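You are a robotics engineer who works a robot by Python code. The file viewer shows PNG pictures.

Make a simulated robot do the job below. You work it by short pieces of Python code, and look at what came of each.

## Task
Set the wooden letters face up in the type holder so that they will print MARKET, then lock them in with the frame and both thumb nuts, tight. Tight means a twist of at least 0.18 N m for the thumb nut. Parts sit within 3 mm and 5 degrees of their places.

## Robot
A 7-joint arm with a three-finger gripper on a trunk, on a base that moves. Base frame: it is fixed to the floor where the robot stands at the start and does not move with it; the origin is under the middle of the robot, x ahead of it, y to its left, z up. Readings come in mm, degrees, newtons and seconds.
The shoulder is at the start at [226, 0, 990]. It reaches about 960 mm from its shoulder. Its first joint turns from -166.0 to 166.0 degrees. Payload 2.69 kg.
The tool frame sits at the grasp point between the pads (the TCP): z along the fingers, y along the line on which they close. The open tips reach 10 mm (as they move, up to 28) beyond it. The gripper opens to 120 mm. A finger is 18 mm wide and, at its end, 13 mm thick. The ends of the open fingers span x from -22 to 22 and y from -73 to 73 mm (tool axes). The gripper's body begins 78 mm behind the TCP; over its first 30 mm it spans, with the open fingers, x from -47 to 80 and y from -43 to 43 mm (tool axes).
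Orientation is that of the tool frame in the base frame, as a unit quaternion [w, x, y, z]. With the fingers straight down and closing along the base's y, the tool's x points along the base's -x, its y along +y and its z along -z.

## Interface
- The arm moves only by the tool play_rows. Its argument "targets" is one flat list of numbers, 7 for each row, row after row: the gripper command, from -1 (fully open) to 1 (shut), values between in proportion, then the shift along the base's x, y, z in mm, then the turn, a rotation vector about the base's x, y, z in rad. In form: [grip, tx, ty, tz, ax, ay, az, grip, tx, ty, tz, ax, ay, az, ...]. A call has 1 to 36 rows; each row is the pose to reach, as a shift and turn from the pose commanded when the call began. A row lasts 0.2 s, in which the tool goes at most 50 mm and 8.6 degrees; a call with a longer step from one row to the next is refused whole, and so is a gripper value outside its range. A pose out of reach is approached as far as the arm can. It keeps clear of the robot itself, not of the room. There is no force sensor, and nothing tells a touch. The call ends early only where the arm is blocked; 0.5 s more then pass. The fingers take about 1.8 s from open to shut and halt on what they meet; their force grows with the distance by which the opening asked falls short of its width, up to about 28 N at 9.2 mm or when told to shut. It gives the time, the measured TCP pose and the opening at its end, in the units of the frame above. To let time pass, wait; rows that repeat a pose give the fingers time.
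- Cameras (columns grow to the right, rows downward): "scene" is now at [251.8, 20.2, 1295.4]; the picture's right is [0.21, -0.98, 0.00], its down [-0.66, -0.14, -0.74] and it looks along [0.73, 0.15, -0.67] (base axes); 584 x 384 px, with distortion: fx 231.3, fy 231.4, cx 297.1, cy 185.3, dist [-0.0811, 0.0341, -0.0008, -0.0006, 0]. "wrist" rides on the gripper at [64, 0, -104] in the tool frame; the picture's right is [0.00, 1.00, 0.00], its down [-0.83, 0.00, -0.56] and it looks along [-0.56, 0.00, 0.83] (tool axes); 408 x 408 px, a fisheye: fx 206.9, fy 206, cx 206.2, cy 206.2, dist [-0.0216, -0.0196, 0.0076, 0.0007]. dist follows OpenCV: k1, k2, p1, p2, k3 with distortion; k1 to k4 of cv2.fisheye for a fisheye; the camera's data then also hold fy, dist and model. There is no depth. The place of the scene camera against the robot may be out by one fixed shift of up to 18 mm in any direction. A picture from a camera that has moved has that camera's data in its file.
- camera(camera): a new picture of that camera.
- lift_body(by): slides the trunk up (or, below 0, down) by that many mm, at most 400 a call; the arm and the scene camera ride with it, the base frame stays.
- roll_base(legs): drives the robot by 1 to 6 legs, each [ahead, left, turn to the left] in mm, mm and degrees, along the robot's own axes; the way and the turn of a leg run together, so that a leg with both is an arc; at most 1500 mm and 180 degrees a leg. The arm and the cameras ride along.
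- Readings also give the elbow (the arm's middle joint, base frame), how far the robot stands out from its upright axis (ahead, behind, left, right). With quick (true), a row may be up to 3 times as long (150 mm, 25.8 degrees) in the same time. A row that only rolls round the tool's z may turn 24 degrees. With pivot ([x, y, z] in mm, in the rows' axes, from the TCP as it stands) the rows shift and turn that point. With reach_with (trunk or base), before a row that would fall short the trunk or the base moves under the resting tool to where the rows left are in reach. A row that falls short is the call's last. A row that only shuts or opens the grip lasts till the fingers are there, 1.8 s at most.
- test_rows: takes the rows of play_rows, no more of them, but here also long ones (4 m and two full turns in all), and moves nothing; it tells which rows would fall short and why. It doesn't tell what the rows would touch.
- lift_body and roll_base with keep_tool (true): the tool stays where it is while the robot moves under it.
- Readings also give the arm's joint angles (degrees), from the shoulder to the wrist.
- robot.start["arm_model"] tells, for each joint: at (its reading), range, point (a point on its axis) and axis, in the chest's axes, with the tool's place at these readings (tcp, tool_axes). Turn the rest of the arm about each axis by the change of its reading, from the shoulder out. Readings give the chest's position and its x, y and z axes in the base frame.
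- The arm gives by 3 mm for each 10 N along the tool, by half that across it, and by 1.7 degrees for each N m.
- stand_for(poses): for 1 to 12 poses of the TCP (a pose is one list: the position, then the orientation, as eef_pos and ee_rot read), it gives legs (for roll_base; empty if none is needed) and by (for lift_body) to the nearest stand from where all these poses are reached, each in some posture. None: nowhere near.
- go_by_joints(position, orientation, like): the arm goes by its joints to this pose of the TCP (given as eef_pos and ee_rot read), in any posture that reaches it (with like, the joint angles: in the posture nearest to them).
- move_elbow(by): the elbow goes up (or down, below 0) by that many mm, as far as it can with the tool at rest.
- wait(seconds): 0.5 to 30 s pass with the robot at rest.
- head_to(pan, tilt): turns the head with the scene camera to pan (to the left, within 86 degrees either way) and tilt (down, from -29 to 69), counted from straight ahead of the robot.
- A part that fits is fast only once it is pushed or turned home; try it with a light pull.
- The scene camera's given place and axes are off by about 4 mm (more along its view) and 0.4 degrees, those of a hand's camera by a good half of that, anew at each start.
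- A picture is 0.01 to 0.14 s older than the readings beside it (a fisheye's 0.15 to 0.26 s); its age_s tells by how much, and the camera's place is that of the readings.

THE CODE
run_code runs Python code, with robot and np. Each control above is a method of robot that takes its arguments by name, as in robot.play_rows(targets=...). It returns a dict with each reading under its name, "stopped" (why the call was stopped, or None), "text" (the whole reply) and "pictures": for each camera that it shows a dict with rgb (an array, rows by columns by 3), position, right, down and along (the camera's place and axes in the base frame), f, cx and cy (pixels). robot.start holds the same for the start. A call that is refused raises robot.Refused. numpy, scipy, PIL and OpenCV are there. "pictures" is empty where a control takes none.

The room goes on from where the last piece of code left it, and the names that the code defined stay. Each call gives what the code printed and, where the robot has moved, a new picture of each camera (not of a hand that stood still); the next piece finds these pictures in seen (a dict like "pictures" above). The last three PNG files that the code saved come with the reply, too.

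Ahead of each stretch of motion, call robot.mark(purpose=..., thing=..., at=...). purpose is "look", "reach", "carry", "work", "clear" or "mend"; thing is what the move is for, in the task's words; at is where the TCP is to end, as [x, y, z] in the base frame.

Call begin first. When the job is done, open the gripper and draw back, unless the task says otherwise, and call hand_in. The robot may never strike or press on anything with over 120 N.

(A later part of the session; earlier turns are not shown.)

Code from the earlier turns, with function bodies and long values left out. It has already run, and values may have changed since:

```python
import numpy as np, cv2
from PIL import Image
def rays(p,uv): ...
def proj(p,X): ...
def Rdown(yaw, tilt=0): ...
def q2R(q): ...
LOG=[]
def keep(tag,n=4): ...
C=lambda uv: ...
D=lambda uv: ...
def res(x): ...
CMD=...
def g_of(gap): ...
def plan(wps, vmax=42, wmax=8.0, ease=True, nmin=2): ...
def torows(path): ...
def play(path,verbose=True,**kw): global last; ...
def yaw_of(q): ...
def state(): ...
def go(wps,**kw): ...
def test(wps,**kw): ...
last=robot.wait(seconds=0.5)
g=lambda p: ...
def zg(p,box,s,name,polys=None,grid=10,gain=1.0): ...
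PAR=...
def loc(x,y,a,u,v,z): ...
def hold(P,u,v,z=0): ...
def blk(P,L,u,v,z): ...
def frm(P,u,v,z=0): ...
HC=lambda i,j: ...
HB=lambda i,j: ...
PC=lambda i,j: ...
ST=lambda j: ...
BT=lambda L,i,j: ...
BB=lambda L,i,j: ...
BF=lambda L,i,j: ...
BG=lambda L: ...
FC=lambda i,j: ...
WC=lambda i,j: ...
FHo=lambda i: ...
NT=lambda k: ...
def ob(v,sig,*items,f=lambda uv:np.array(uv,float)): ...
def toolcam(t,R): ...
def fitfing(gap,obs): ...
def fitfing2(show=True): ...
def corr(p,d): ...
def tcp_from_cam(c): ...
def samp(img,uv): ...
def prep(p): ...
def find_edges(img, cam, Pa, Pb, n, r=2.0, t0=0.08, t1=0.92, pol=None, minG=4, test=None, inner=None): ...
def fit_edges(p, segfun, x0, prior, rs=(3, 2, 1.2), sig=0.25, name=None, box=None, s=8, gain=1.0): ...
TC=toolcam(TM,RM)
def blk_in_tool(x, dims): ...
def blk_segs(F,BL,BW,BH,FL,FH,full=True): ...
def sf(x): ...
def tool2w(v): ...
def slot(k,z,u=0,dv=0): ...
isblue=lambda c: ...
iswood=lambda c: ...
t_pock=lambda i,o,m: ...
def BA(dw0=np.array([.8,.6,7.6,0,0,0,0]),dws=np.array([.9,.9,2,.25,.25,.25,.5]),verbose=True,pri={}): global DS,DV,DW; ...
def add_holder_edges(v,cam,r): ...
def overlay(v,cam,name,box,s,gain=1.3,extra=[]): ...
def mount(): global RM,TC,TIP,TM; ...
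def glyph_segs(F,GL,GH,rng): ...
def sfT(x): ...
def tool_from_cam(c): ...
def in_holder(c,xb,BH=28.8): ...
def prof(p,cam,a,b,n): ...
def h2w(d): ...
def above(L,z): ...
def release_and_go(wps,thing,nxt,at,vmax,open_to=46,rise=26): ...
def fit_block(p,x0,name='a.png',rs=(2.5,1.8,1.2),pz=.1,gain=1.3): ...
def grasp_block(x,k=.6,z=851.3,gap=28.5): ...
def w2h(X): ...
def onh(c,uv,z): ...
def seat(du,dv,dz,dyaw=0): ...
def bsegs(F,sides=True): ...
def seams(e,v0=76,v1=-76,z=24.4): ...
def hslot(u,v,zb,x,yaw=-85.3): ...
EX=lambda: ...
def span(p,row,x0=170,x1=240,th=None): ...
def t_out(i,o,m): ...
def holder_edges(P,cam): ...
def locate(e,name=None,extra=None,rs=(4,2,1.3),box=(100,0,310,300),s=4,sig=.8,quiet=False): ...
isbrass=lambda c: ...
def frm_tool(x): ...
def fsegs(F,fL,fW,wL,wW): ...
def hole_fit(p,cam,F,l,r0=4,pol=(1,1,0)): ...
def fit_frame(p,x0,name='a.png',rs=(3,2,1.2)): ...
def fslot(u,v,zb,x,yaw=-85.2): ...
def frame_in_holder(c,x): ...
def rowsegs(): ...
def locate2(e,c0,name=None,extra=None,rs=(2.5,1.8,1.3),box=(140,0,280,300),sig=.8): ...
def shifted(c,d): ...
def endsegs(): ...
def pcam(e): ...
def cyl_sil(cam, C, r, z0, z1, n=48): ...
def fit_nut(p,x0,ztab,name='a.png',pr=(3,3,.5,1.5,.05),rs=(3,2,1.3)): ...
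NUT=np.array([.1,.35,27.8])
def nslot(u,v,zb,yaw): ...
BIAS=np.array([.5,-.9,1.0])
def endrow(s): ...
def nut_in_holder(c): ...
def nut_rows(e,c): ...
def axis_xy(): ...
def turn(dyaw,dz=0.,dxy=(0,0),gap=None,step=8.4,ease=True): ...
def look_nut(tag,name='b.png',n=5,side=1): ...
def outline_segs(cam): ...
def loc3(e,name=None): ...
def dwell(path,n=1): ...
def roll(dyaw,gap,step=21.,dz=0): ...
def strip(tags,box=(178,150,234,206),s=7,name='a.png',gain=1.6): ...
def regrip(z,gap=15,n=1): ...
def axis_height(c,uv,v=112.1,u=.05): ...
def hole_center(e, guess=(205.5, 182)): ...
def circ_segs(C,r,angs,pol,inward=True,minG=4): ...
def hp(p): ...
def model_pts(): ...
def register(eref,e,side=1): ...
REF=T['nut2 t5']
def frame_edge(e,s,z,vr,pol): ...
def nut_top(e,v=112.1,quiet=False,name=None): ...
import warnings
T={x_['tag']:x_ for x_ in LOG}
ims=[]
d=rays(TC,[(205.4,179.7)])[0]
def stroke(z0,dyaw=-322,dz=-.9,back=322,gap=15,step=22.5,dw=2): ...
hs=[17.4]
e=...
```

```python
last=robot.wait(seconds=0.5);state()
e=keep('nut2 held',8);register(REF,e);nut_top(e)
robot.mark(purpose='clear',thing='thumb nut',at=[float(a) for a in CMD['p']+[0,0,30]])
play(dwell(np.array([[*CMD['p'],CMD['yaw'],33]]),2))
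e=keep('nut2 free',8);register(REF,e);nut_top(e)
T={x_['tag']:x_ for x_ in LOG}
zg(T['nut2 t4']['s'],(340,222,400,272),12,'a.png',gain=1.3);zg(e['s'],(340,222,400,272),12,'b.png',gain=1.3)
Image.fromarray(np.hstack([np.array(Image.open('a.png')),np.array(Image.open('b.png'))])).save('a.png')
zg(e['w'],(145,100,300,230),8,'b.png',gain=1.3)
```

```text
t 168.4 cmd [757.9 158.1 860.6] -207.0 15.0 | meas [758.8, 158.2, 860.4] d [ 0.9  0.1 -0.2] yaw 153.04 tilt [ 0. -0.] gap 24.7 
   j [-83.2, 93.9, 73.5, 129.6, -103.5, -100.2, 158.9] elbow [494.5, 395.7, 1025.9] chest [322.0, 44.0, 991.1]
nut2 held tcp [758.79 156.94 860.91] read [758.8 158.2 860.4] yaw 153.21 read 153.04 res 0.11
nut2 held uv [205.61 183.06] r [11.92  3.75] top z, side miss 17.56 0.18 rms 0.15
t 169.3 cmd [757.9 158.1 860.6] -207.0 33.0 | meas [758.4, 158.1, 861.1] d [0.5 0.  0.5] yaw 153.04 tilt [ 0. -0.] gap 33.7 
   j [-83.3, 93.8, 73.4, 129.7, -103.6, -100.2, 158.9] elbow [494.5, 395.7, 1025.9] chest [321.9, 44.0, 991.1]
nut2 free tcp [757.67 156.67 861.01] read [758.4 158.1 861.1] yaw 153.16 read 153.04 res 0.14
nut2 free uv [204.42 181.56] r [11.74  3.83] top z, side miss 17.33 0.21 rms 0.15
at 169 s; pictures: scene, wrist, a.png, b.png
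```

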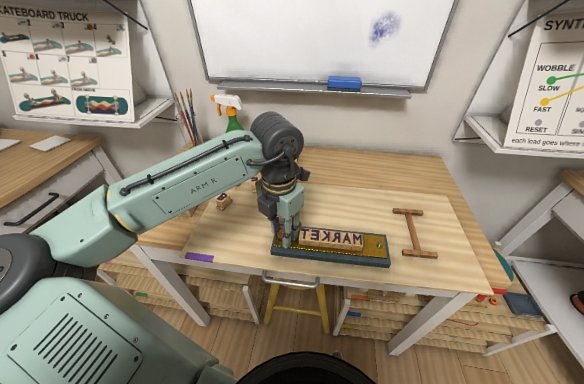

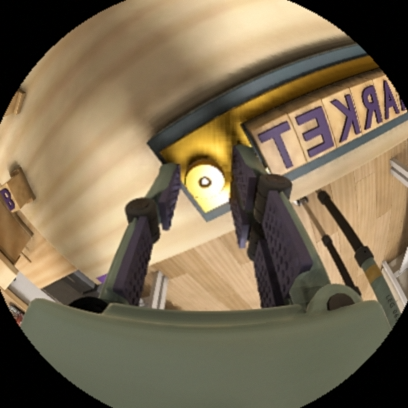

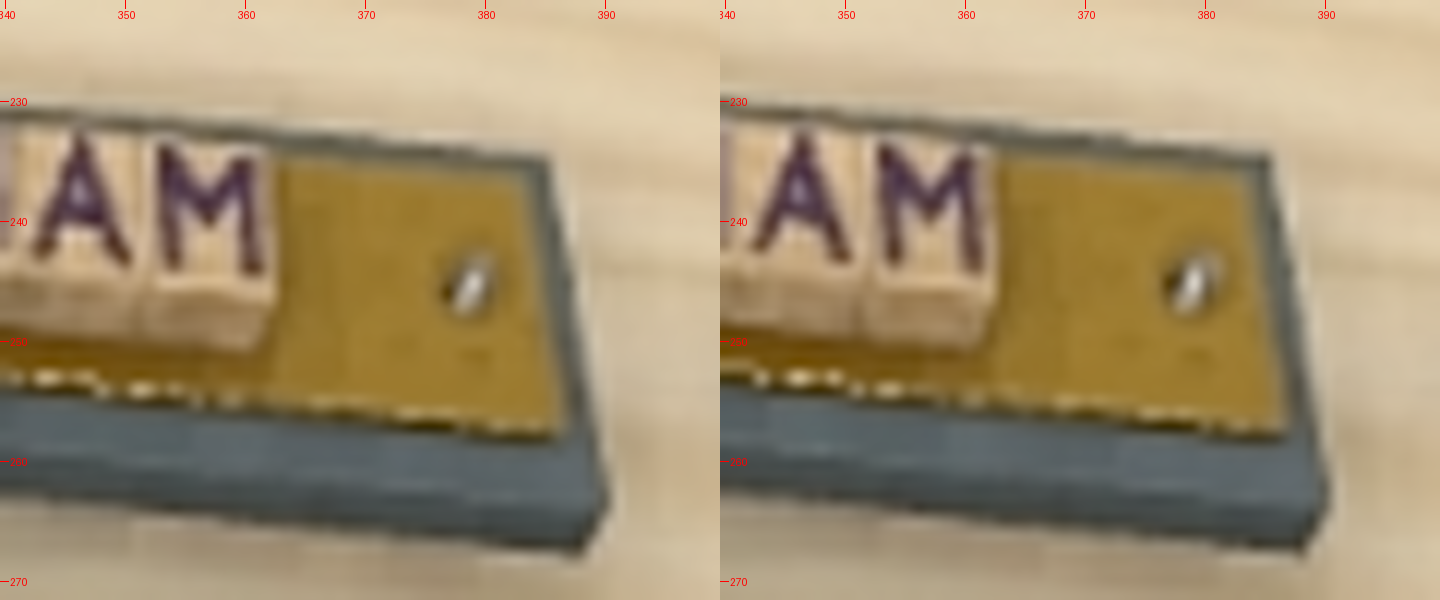

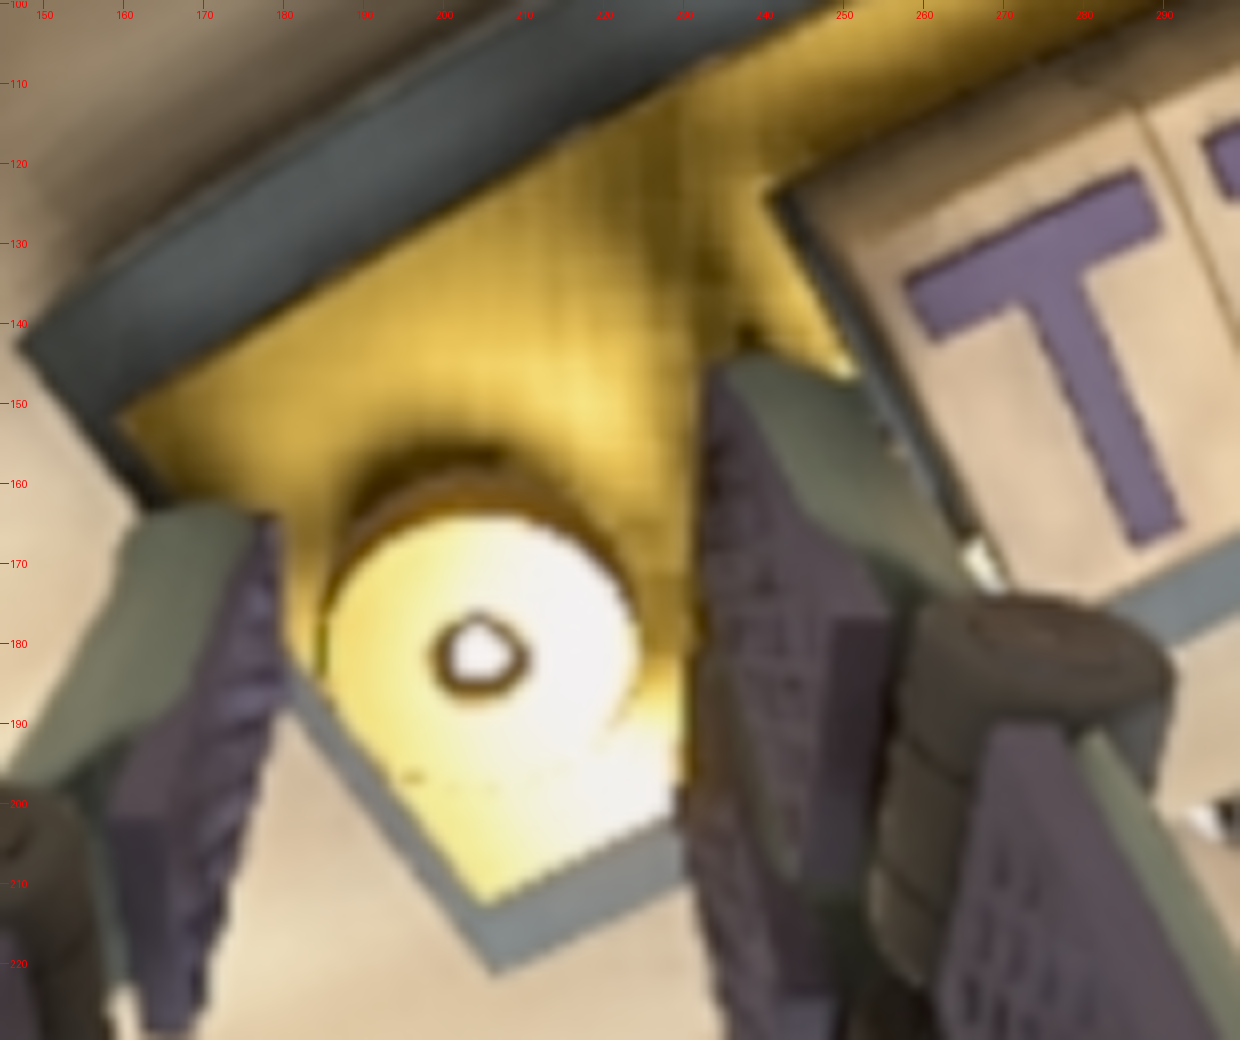

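```python
print(CMD, PAR, BIAS, NUT)
state()
T={x['tag']:x for x in LOG}
for t in ['above nut2','nut2 gripped','nut2 hover','nut2 on','nut2 on2','nut2 t1','nut2 t1b','nut2 t2','nut2 t3','nut2 t4','nut2 t9']:
    print(t,T[t]['pos'],yaw_of(T[t]['q'])[0],T[t]['gap'],T[t]['j'])
zg(T['nut2 free']['s'],(0,0,584,384),2,'a.png',grid=50)
zg(T['nut2 free']['w'],(0,0,408,408),2,'b.png',grid=50)
```

```text
{'p': array([757.9, 158.1, 860.6]), 'R': array([[-1., -0.,  0.],
       [-0.,  1.,  0.],
       [ 0.,  0., -1.]]), 'yaw': -207.0, 'gap': 33.0} {'zt': np.float64(809.5041453201205), 'hx': np.float64(767.710394560108), 'hy': np.float64(45.27719529655117), 'hyaw': np.float64(4.752639611380827), 'HL': np.float64(269.2287519843586), 'HW': np.float64(79.6914815213901), 'HH': np.float64(17.490633146966996), 'PL': np.float64(146.01485970739068), 'PW': np.float64(45.83737087212234), 'SS': np.float64(112.18764841206037), 'SH': np.float64(14.675642649917345), 'BL': np.float64(33.505956515798815), 'BW': np.float64(23.515365442768456), 'BH': np.float64(28.339357463293663), 'FL': np.float64(43.46097375004508), 'FH': np.float64(5.706762183759677), 'GH': np.float64(2.298206054878995), 'fx': np.float64(852.371627042653), 'fy': np.float64(-158.37507516401303), 'fyaw': np.float64(4.839254172477024), 'fz': np.float64(825.362851965861), 'fL': np.float64(254.97319898169582), 'fW': np.float64(57.060271844696274), 'wL': np.float64(148.87067158013346), 'wW': np.float64(36.27079518336026), 'Tx': np.float64(850.3390537917361), 'Ty': np.float64(-237.05848068592815), 'Ta': np.float64(-150.17220249220463), 'Ex': np.float64(878.9254696919824), 'Ey': np.float64(19.96530647624916), 'Ea': np.float64(1.3924740636654722), 'Mx': np.float64(947.0427171041764), 'My': np.float64(-45.706765235469064), 'Ma': np.float64(49.59914174022302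), 'Kx': np.float64(913.7144084353371), 'Ky': np.float64(100.74427468850178), 'Ka': np.float64(86.36311508106769), 'Rx': np.float64(924.6922956301905), 'Ry': np.float64(-251.02087382527031), 'Ra': np.float64(42.0), 'Ax': np.float64(758.5574603622946), 'Ay': np.float64(336.8951343861618), 'Aa': np.float64(-50.50216581661279), 'Bx': np.float64(843.2589137429509), 'By': np.float64(354.43031193970796), 'Ba': np.float64(160.0), 'Fx': np.float64(930.3930545473005), 'Fy': np.float64(290.31424382167665), 'Fa': np.float64(25.0), 'n1x': np.float64(931.1763829532505), 'n1y': np.float64(351.6715514815797), 'n2x': np.float64(921.5271440576712), 'n2y': np.float64(211.16888179671318), 'nH': np.float64(9.958778092544296)} [ 0.5 -0.9  1. ] [ 0.1   0.35 27.8 ]
t 169.3 cmd [757.9 158.1 860.6] -207.0 33.0 | meas [758.4, 158.1, 861.1] d [0.5 0.  0.5] yaw 153.04 tilt [ 0. -0.] gap 33.7 
   j [-83.3, 93.8, 73.4, 129.7, -103.6, -100.2, 158.9] elbow [494.5, 395.7, 1025.9] chest [321.9, 44.0, 991.1]
above nut2 [922.  214.6 866.8] 5.158082204425453 42.3 [-67.4, 103.9, 86.2, 94.7, -104.3, -92.4, -33.2]
nut2 gripped [922.5 210.3 837.3] 5.043820933707152 24.8 [-67.1, 102.0, 88.8, 96.2, -102.1, -89.7, -34.2]
nut2 hover [757.3 156.8 872.4] 108.29893970853597 24.8 [-86.9, 108.0, 78.0, 129.2, -111.3, -87.5, -152.0]
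nut2 on [760.4 157.3 871.5] 108.23128364224914 24.8 [-86.4, 108.0, 78.2, 128.9, -111.0, -87.5, -152.0]
nut2 on2 [760.2 157.4 871.5] 108.23168206335589 24.8 [-86.6, 108.0, 78.2, 129.0, -111.0, -87.4, -152.0]
nut2 t1 [758.1 158.3 869.9] 83.02904018318829 24.8 [-85.9, 103.7, 76.5, 129.3, -108.9, -91.4, -128.3]
nut2 t1b [758.1 158.3 869.9] 83.02904018318829 24.8 [-85.9, 103.7, 76.5, 129.3, -108.9, -91.4, -128.3]
nut2 t2 [758.  156.4 867.8] -6.766581988905515 24.8 [-83.9, 96.5, 73.7, 129.4, -105.6, -98.3, -40.5]
nut2 t3 [757.2 159.4 864.1] 153.06596349299696 24.2 [-83.5, 95.5, 73.5, 129.4, -104.8, -99.5, 159.1]
nut2 t4 [759.  157.9 863.9] 152.92818517823306 24.8 [-83.5, 94.6, 73.5, 129.5, -104.1, -99.6, 159.3]
nut2 t9 [758.8 158.2 860.4] 153.17785630164505 24.7 [-83.3, 93.8, 73.5, 129.6, -103.5, -100.1, 158.8]
at 169 s; pictures: a.png, b.png
```

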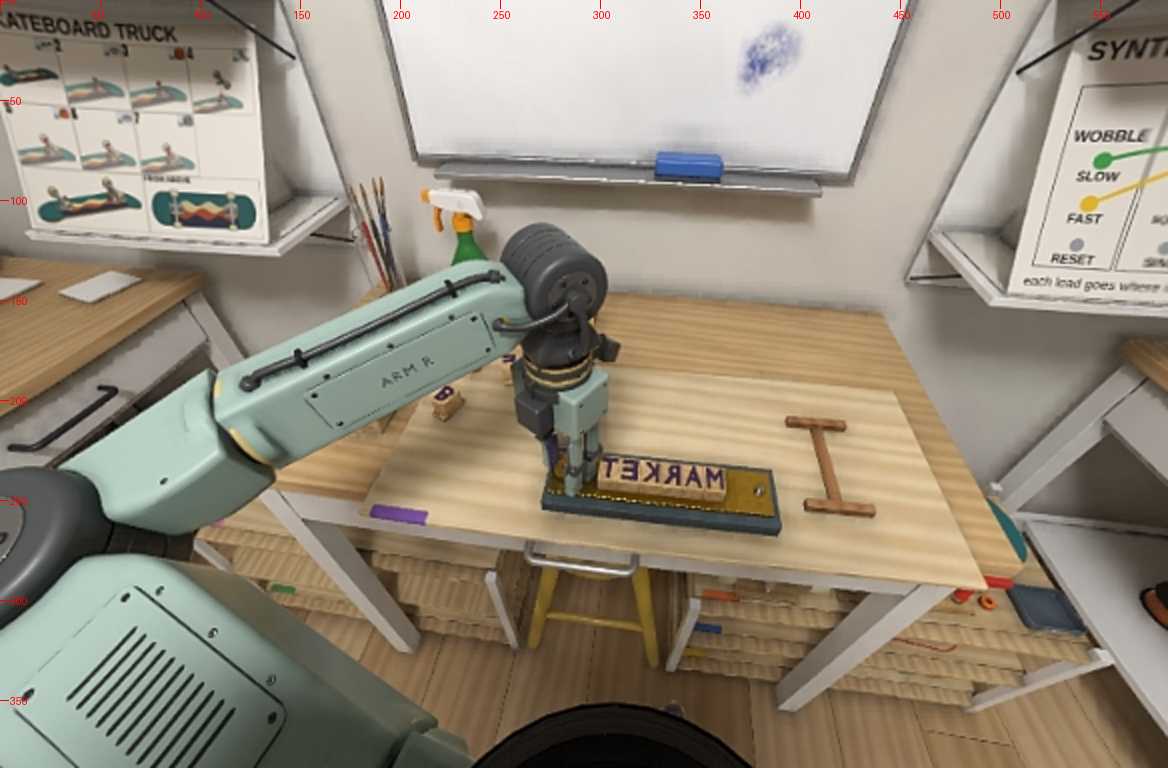

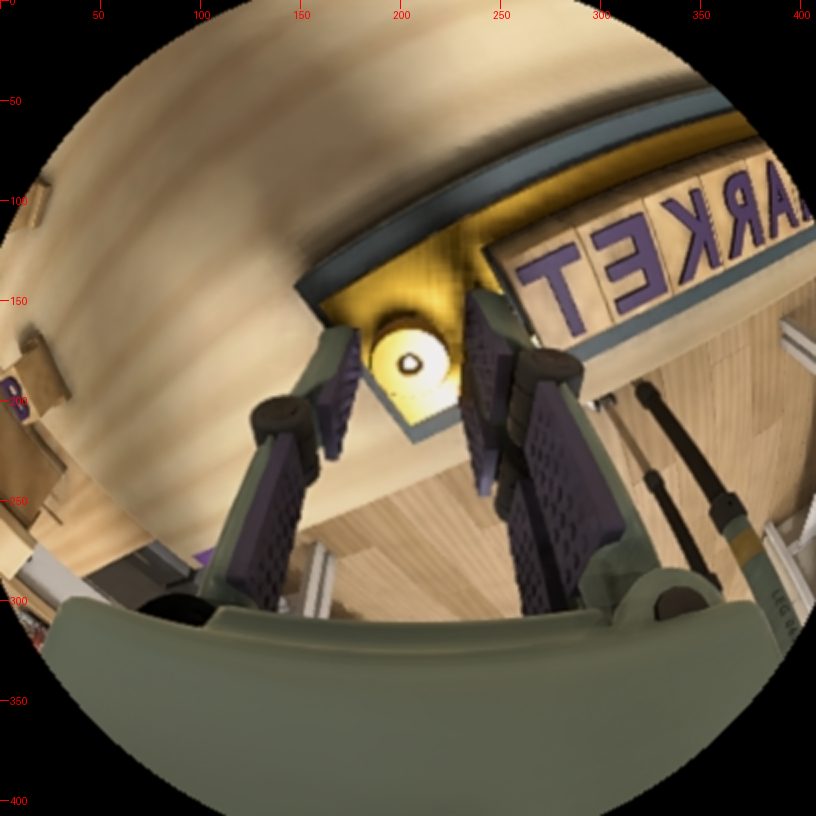

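```python
zg(T['rolled']['s'],(120,70,330,260),5,'a.png',grid=20)
zg(T['above nut2']['w'],(0,0,408,408),2,'b.png',grid=50)
zg(T['above A']['w'],(0,0,408,408),2,'c.png',grid=50)
print(T['above A']['pos'],yaw_of(T['above A']['q']))
```

```text
[758.3 336.2 886. ] (np.float64(-140.1219342378225), array([-0., -0., -1.]))
at 169 s; pictures: a.png, b.png, c.png
```

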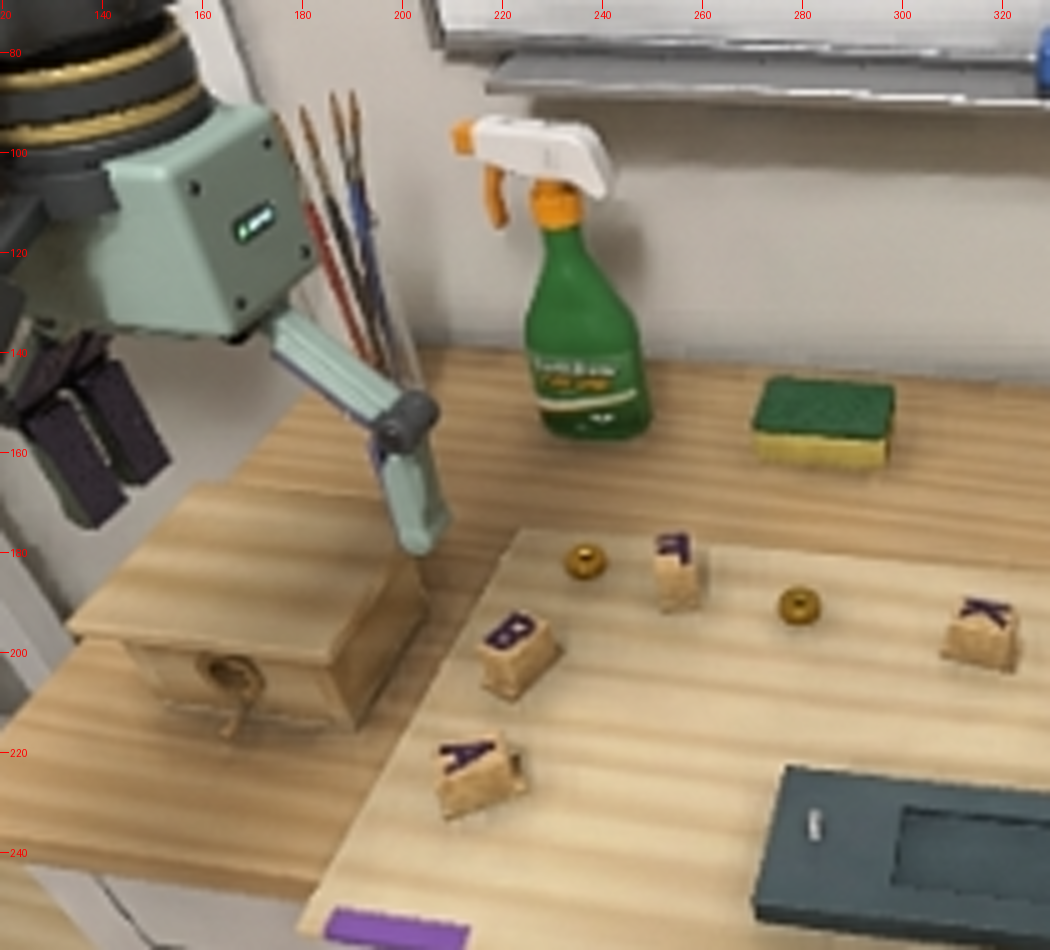

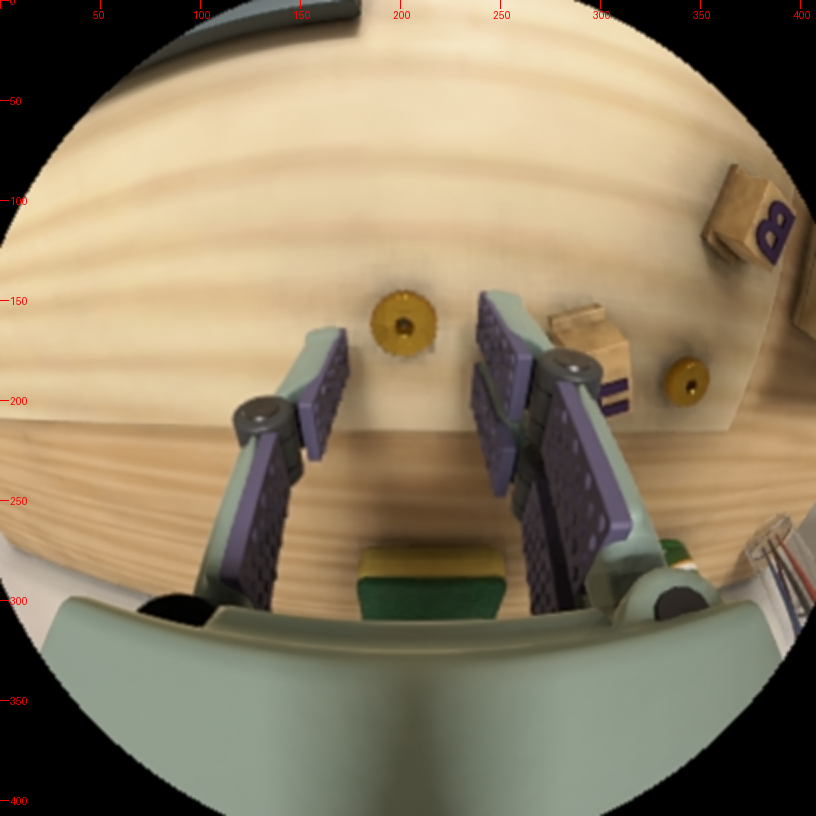

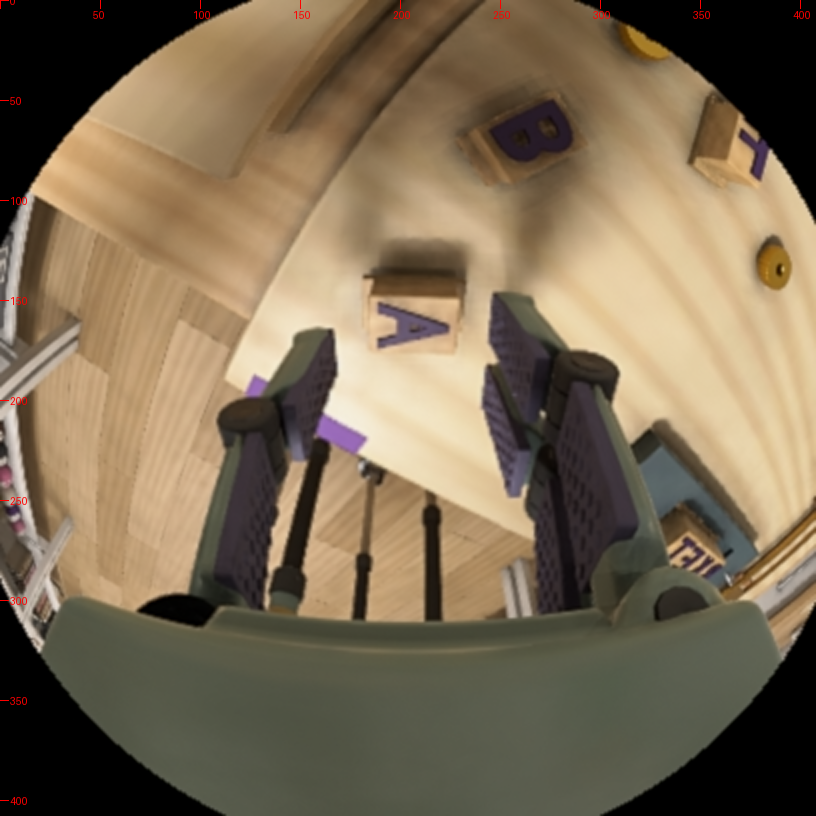

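```python
tgt=np.array([931.0,352.4,866.])
wps=[((757.9,158.1,888),-188,33),((tgt[0]-4,tgt[1]-4,892),-66,42),(tgt,-50,42)]
test(wps,vmax=[20,42,16])
```

```text
22 rows
every row is in reach
at 169 s; pictures: scene, wrist
```

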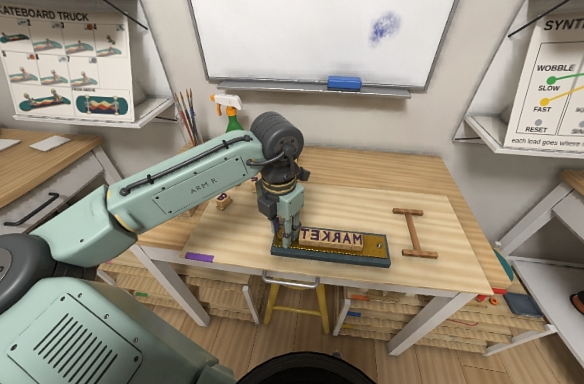

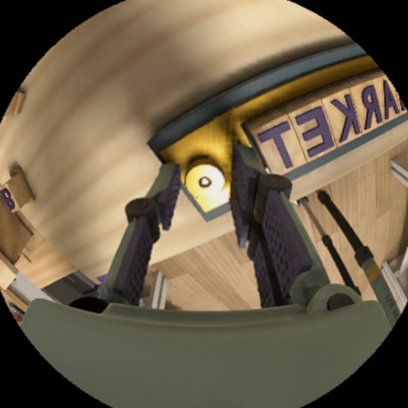

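```python
robot.mark(purpose='reach',thing='thumb nut',at=[931.5,351.5,837.5])
go(wps,vmax=[20,42,16])
e=keep('above nut1')
x=fit_nut(e['w'],[0,0],CMD['p'][2]+1-809.7)
zg(e['w'],(140,100,280,240),6,'b.png')
```

```text
t 174.1 cmd [931.  352.4 866. ] -50.0 42.0 | meas [930.6, 354.0, 864.1] d [-0.4  1.6 -1.9] yaw -49.9 tilt [-0.14 -0.31] gap 41.5 
   j [-70.8, 104.0, 90.8, 77.7, -104.2, -92.3, 43.1] elbow [568.1, 360.6, 1077.3] chest [322.2, 44.1, 991.3]
nut in tool x,y,r,h,zbottom [-2.24  0.27 12.01  8.73 57.3 ] [0.18 0.06 0.12 0.66 0.05] 0.28
at 174 s; pictures: scene, wrist, a.png, b.png
```

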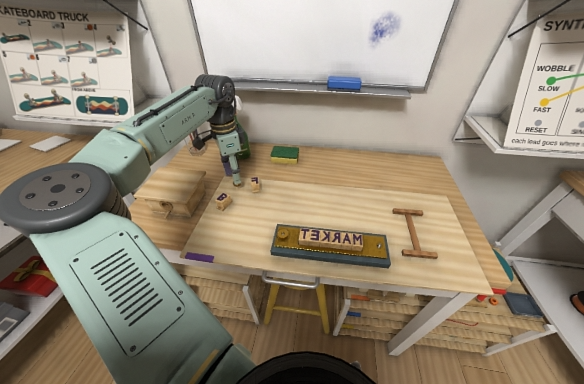

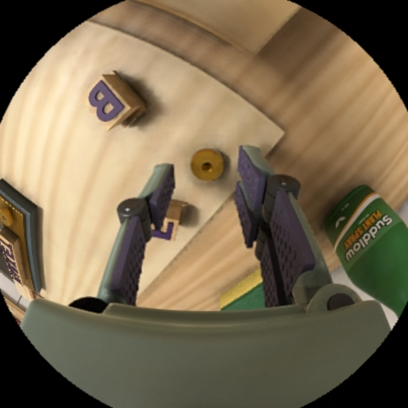

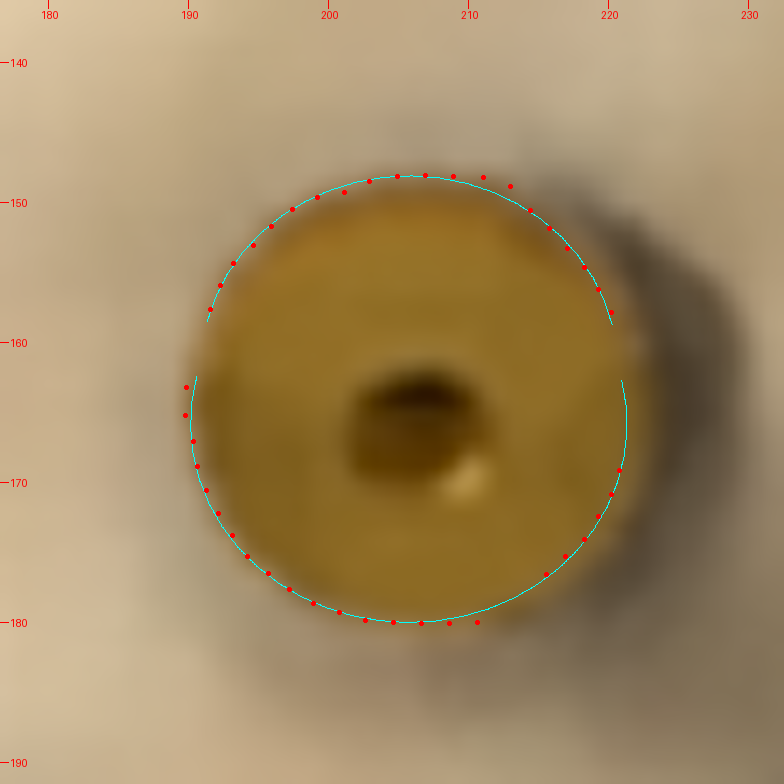

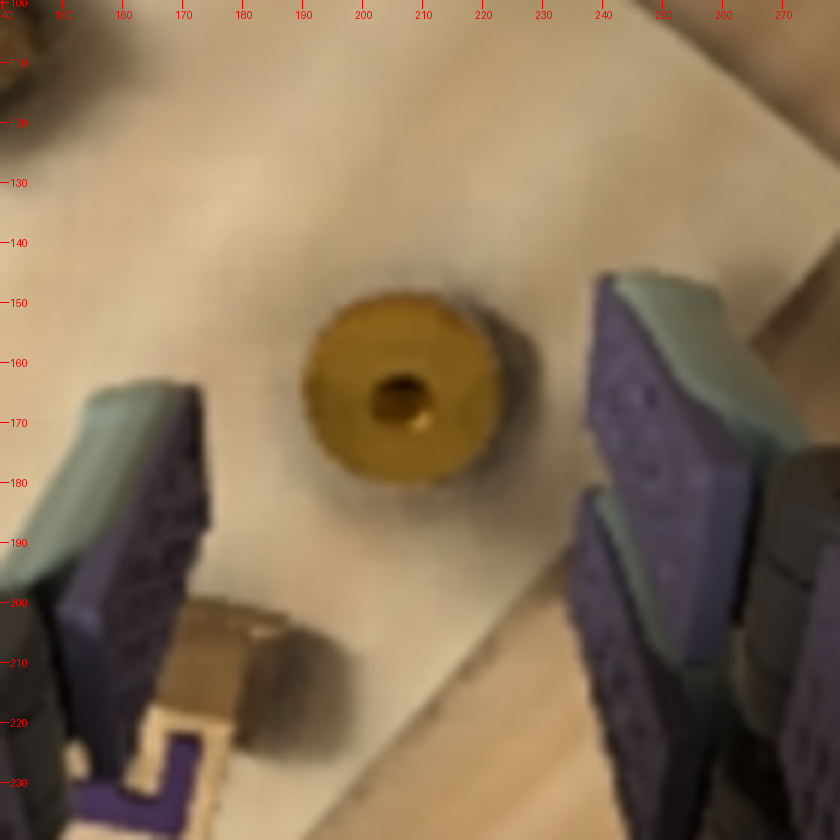

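```python
def hole_xy(uv,ztool):
    d=rays(TC,[uv])[0]; o=TC['position']; t=(ztool-o[2])/d[2]; return (o+t*d)[:2]
for z in (42,43.5,45,46.5): print(z,hole_xy((206.4,166.2),z))
strip(['above nut2','above nut1','nut2 gripped'],box=(180,136,232,210),s=9)
print(last['text'])
for t in ['above nut2','above nut1']:
    T={x['tag']:x for x in LOG}; print(t,T[t]['pos'],T[t]['w']['position'],pcam(T[t])['position'])
print(TC)
```

```text
42 [0.51 0.77]
43.5 [-0.12  0.77]
45 [-0.75  0.78]
46.5 [-1.38  0.78]
t: 174.1
eef_pos: [930.6, 354.0, 864.1]
ee_rot: [0.0, 0.422, 0.907, -0.003]
finger_gap: 41.5
joint angles: [-70.8, 104.0, 90.8, 77.7, -104.2, -92.3, 43.1]
elbow: [568.1, 360.6, 1077.3]
joints allow a turn about the tool's z of: [130.0, -220.0]
trunk travel left (down, up): [-567.0, 46.0]
robot x, y, heading: [198.8, 45.1, 0.0]
stands out: [784.0, 306.0, 391.0, 306.0]
chest position: [322.2, 44.1, 991.3]
chest axes: [[1.0, 0.0017, -0.0002], [-0.0017, 1.0, 0.0], [0.0002, 0.0, 1.0]]
head pan, tilt: [11.9, 42.0]
above nut2 [922.  214.6 866.8] [858.1 208.5 972.2] [862.49 209.77 965.86]
above nut1 [930.6 354.  864.1] [888.5 401.3 968.2] [892.33 399.29 962.48]
{'f': np.float64(205.77710363945224), 'fy': np.float64(204.881988157212), 'cx': 206.2, 'cy': 206.2, 'dist': array([-0.02, -0.02,  0.01,  0.  ]), 'model': 'fisheye', 'position': array([ 59.18,   0.37, -98.21]), 'right': array([0.01, 1.  , 0.  ]), 'down': array([-0.83,  0.01, -0.56]), 'along': array([-0.56,  0.  ,  0.83])}
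at 174 s; pictures: a.png
```

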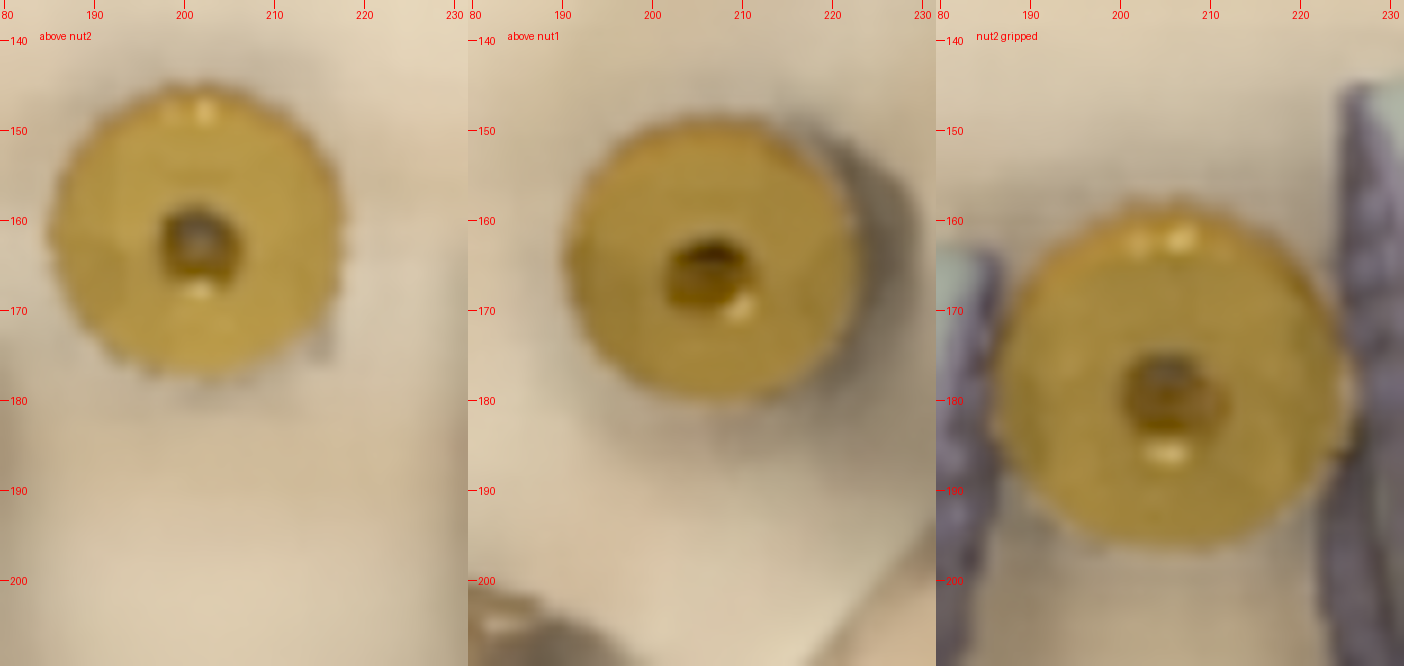

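```python
go([((931.2,352.6,838.8),-50,34)],vmax=[12])
e=keep('at nut1')
strip(['nut2 gripped','at nut1'],box=(170,136,242,220),s=8)
print(e['w']['position']-Rdown(-50)@np.array([64,0,-104]))
```

```text
t 175.2 cmd [931.2 352.6 838.8] -50.0 34.0 | meas [931.5, 351.1, 840.5] d [ 0.3 -1.5  1.7] yaw -49.9 tilt [-0.2  -0.16] gap 34.7 
   j [-70.8, 102.9, 92.9, 78.7, -103.4, -89.8, 42.6] elbow [568.6, 365.8, 1067.5] chest [321.0, 44.7, 990.9]
[930.94 350.97 838.9 ]
at 175 s; pictures: scene, wrist, a.png
```

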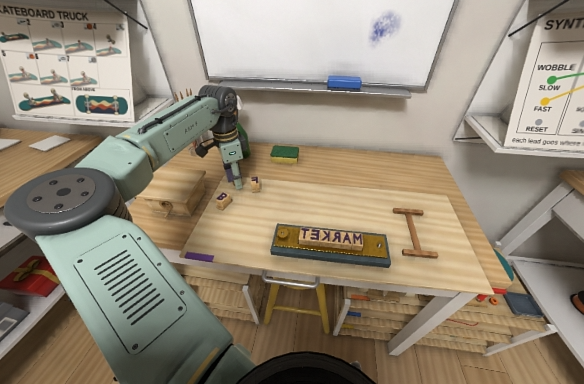

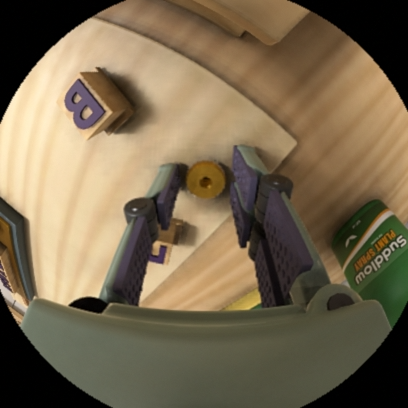

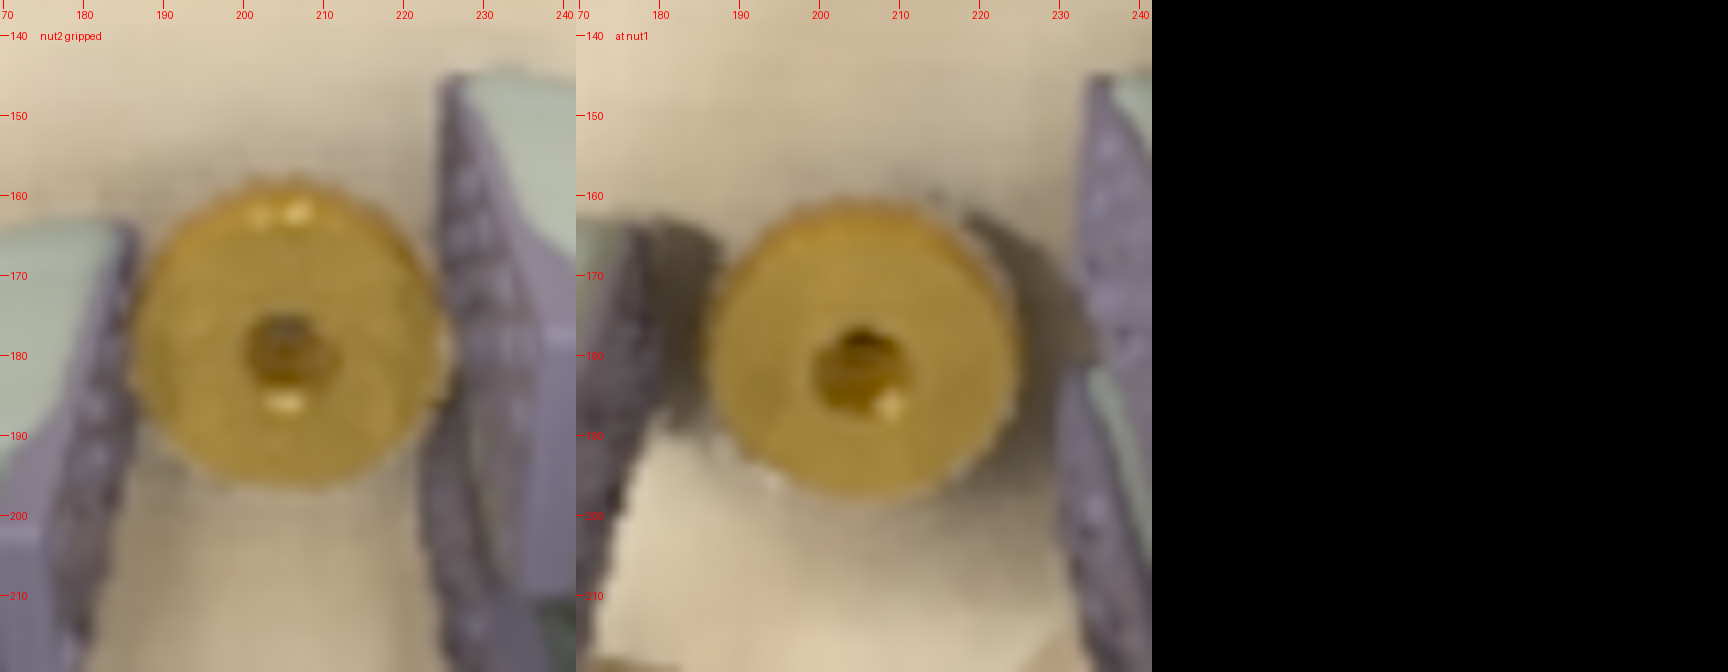

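```python
print(hole_xy((205.3,182.2),19.1))
p=CMD['p']+tool2w([-1.3,0,0])+[0,0,-2.1]
play(np.array([[*p,-50,33],[*p,-50,15],[*p,-50,15]]))
e=keep('nut1 gripped')
strip(['nut2 gripped','nut1 gripped'],box=(170,136,242,220),s=8)
print(e['w']['position']-Rdown(-50)@np.array([64,0,-104]))
```

```text
[-1.09  0.09]
t 176.3 cmd [932.04 351.6  836.7 ] -50.0 15.0 | meas [931.9, 351.4, 837.6] d [-0.14 -0.2   0.9 ] yaw -49.9 tilt [-0.1  -0.21] gap 24.7 
   j [-70.8, 102.7, 93.0, 78.9, -103.2, -89.7, 42.4] elbow [569.1, 364.0, 1066.8] chest [321.0, 44.7, 990.9]
[931.54 350.57 838.6 ]
at 176 s; pictures: scene, wrist, a.png
```

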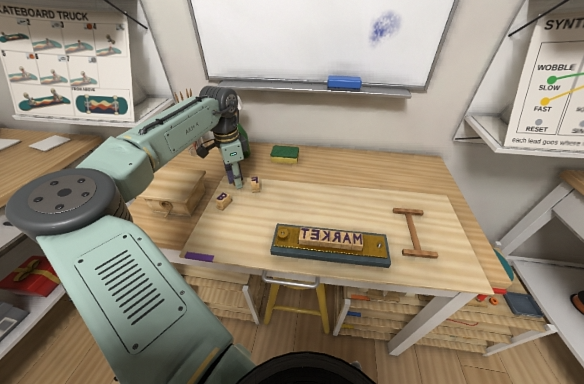

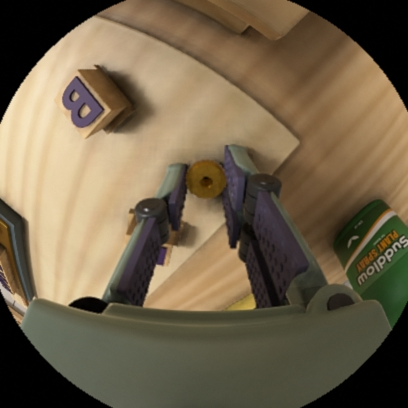

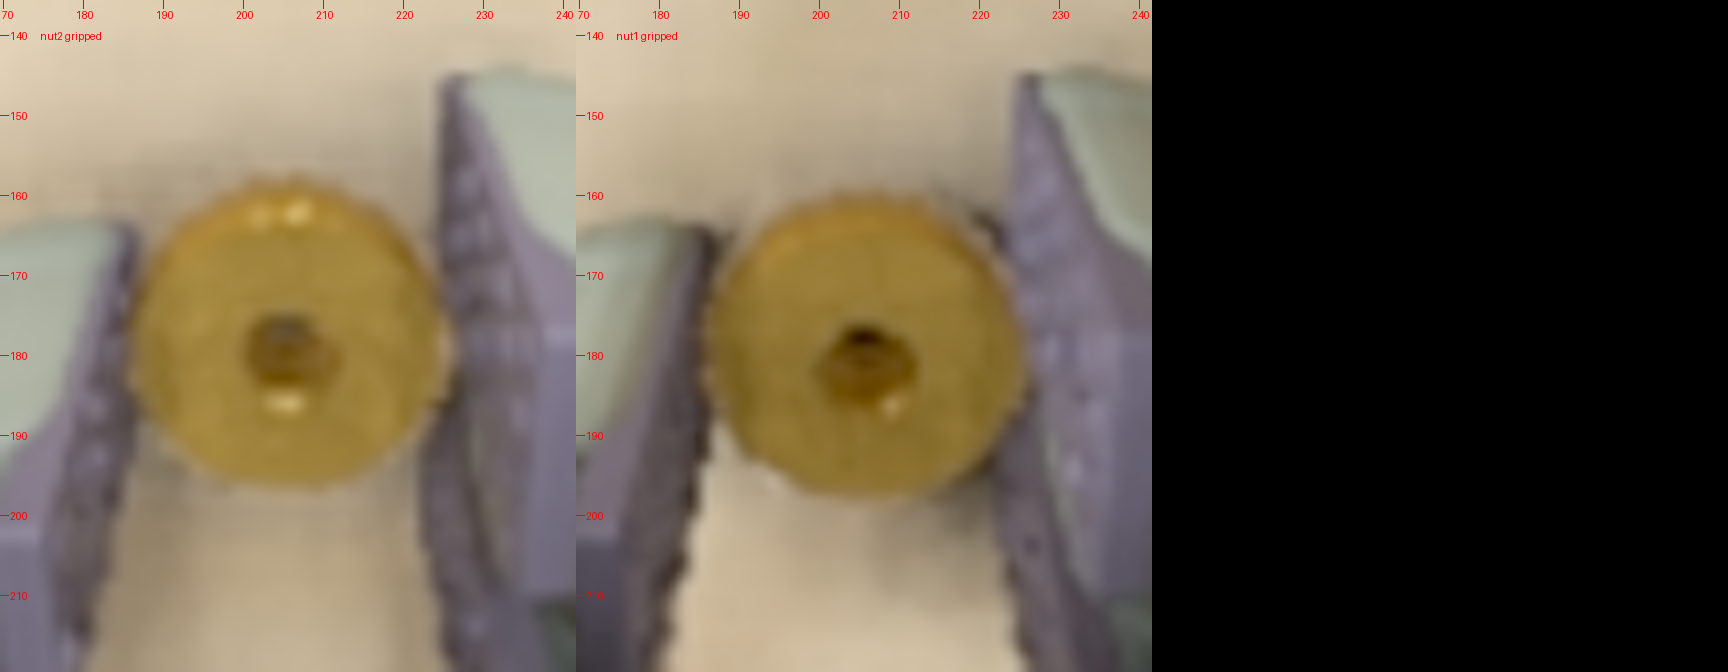

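```python
NUT=np.array([.5,.35,28.2])
Y0=80.
tgt=nslot(0,-112.2,20.5,Y0); print(tgt)
wps=[((CMD['p'][0]-2,CMD['p'][1]-2,876),-40,15),((900,270,896),-15,15),((tgt[0]+3,tgt[1]+3,896),Y0-8,15),(tgt,Y0,15)]
path=dwell(plan(wps,vmax=[22,40,42,11]),1)
r=robot.test_rows(targets=torows(path)); print(len(path),r['text'])
if 'every row is in reach' in r['text']:
    robot.mark(purpose='carry',thing='thumb nut',at=[777.1,-66.5,867.])
    play(path)
    e=keep('nut1 hover')
    loc3(e,'a.png')
    zg(e['w'],(150,110,270,240),7,'b.png',gain=1.3)
```

```text
[776.94 -65.21 874.69]
21 every row is in reach
t 180.7 cmd [776.94 -65.21 874.69] 80.0 15.0 | meas [777.3, -66.3, 875.0] d [ 0.36 -1.09  0.31] yaw 80.18 tilt [-0.07  0.09] gap 24.7 
   j [-49.6, 110.4, 79.5, 125.8, -112.6, -86.3, -157.4] elbow [664.9, 277.0, 1122.8] chest [322.2, 44.3, 988.5]
nut1 hover [  -0.08 -112.35   19.96] [-0.14  0.17] [777.44 -66.34 875.16] [777.3 -66.3 875. ] [-0.39  0.16 -0.07 -0.03 -0.06  0.3 ] {'rms': 0.16, 'per': [(81, -0.0), (0, None), (15, 0.0), (0, None)]}
at 181 s; pictures: scene, wrist, a.png, b.png
```

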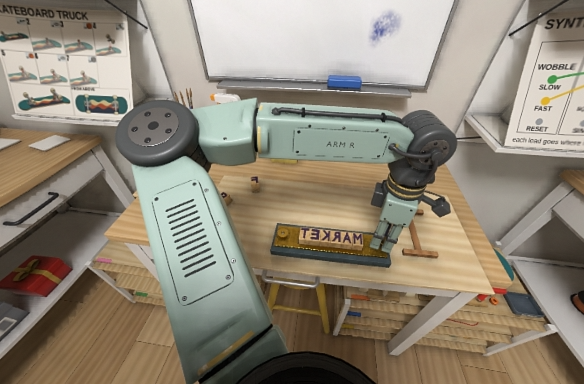

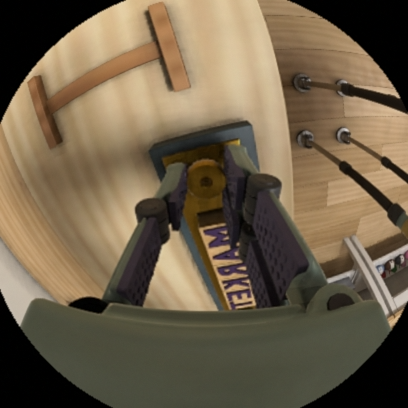

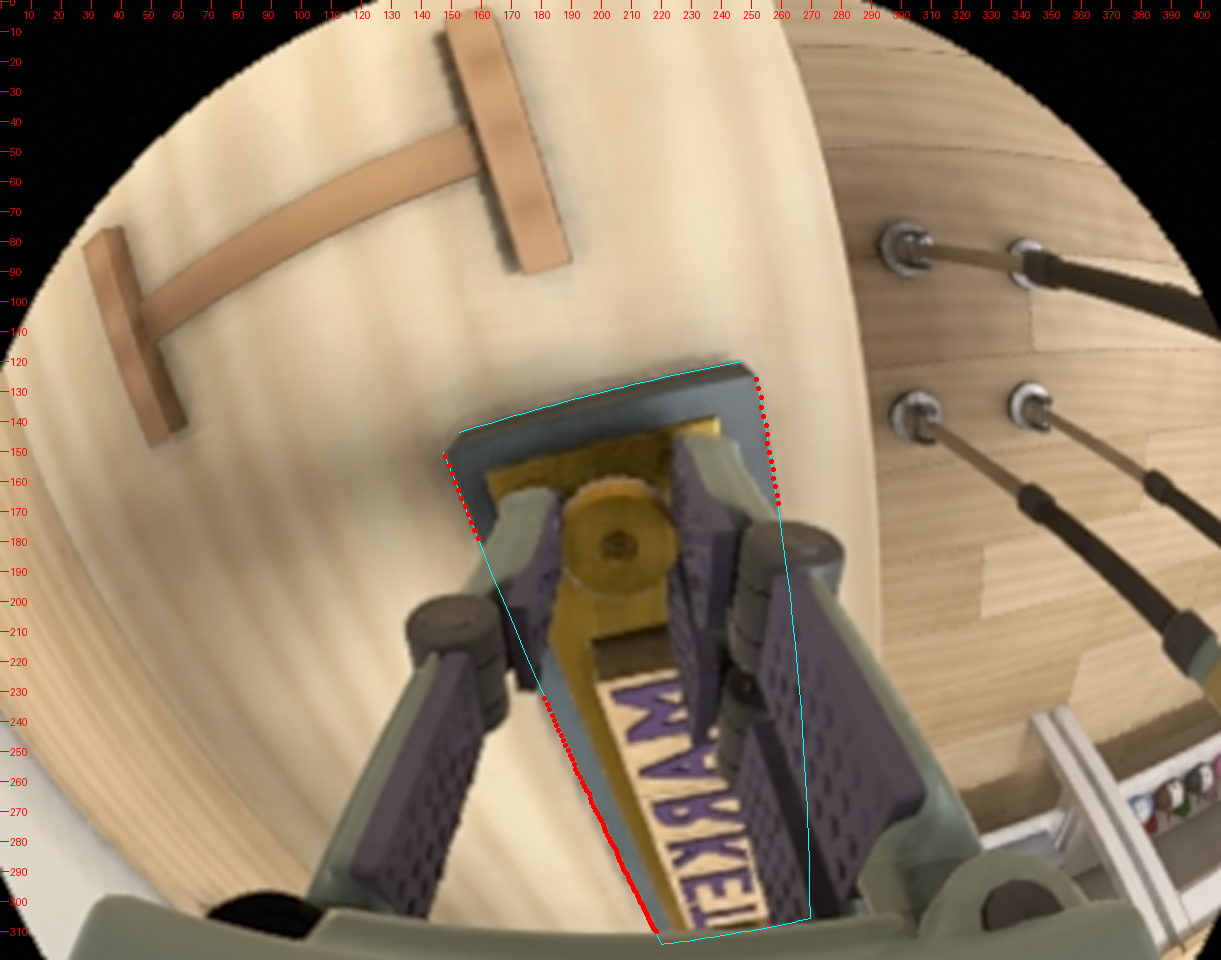

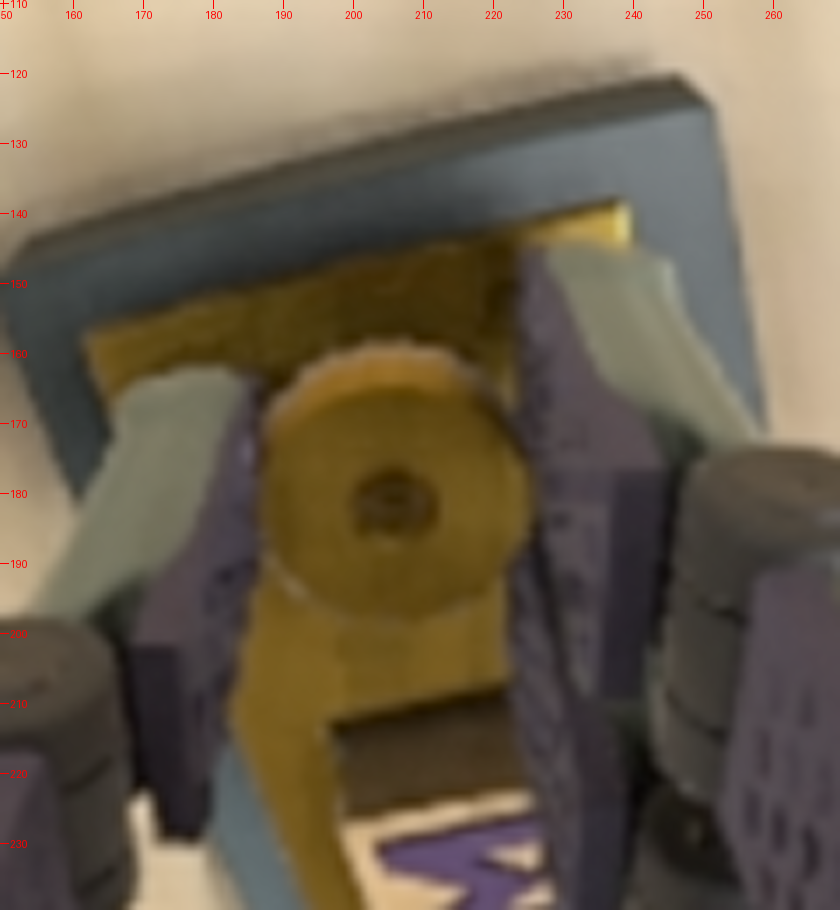

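```python
e=LOG[-1]
c=locate(e,name='a.png',box=(120,90,290,260),s=5)
print(nut_in_holder(c))
a,b=PAR['HW']/2,PAR['HL']/2
polys=[(proj(c,[hold(PAR,u,-b,z) for u in np.linspace(-a,a,20)]),(0,255,255)) for z in (0,-PAR['HH'])]
polys+=[(proj(c,[hold(PAR,u,-PAR['fL']/2,6) for u in np.linspace(-28.5,28.5,20)]),(255,0,0))]
polys+=[(proj(c,[hold(PAR,u,-PAR['wL']/2,6) for u in np.linspace(-18,18,20)]),(255,0,0))]
zg(e['w'],(150,110,270,240),7,'b.png',gain=1.3,polys=polys)
```

```text
locate [-0.39  0.29 -0.26 -0.04 -0.06  0.36] {'rms': 0.13, 'per': [(44, 0.0), (7, 0.01), (0, None), (0, None), (0, None), (0, None), (0, None)]}
(array([  -0.11, -112.33,   20.2 ]), array([-0.18,  0.18]), array([777.43, -66.33, 875.39]))
at 181 s; pictures: a.png, b.png
```

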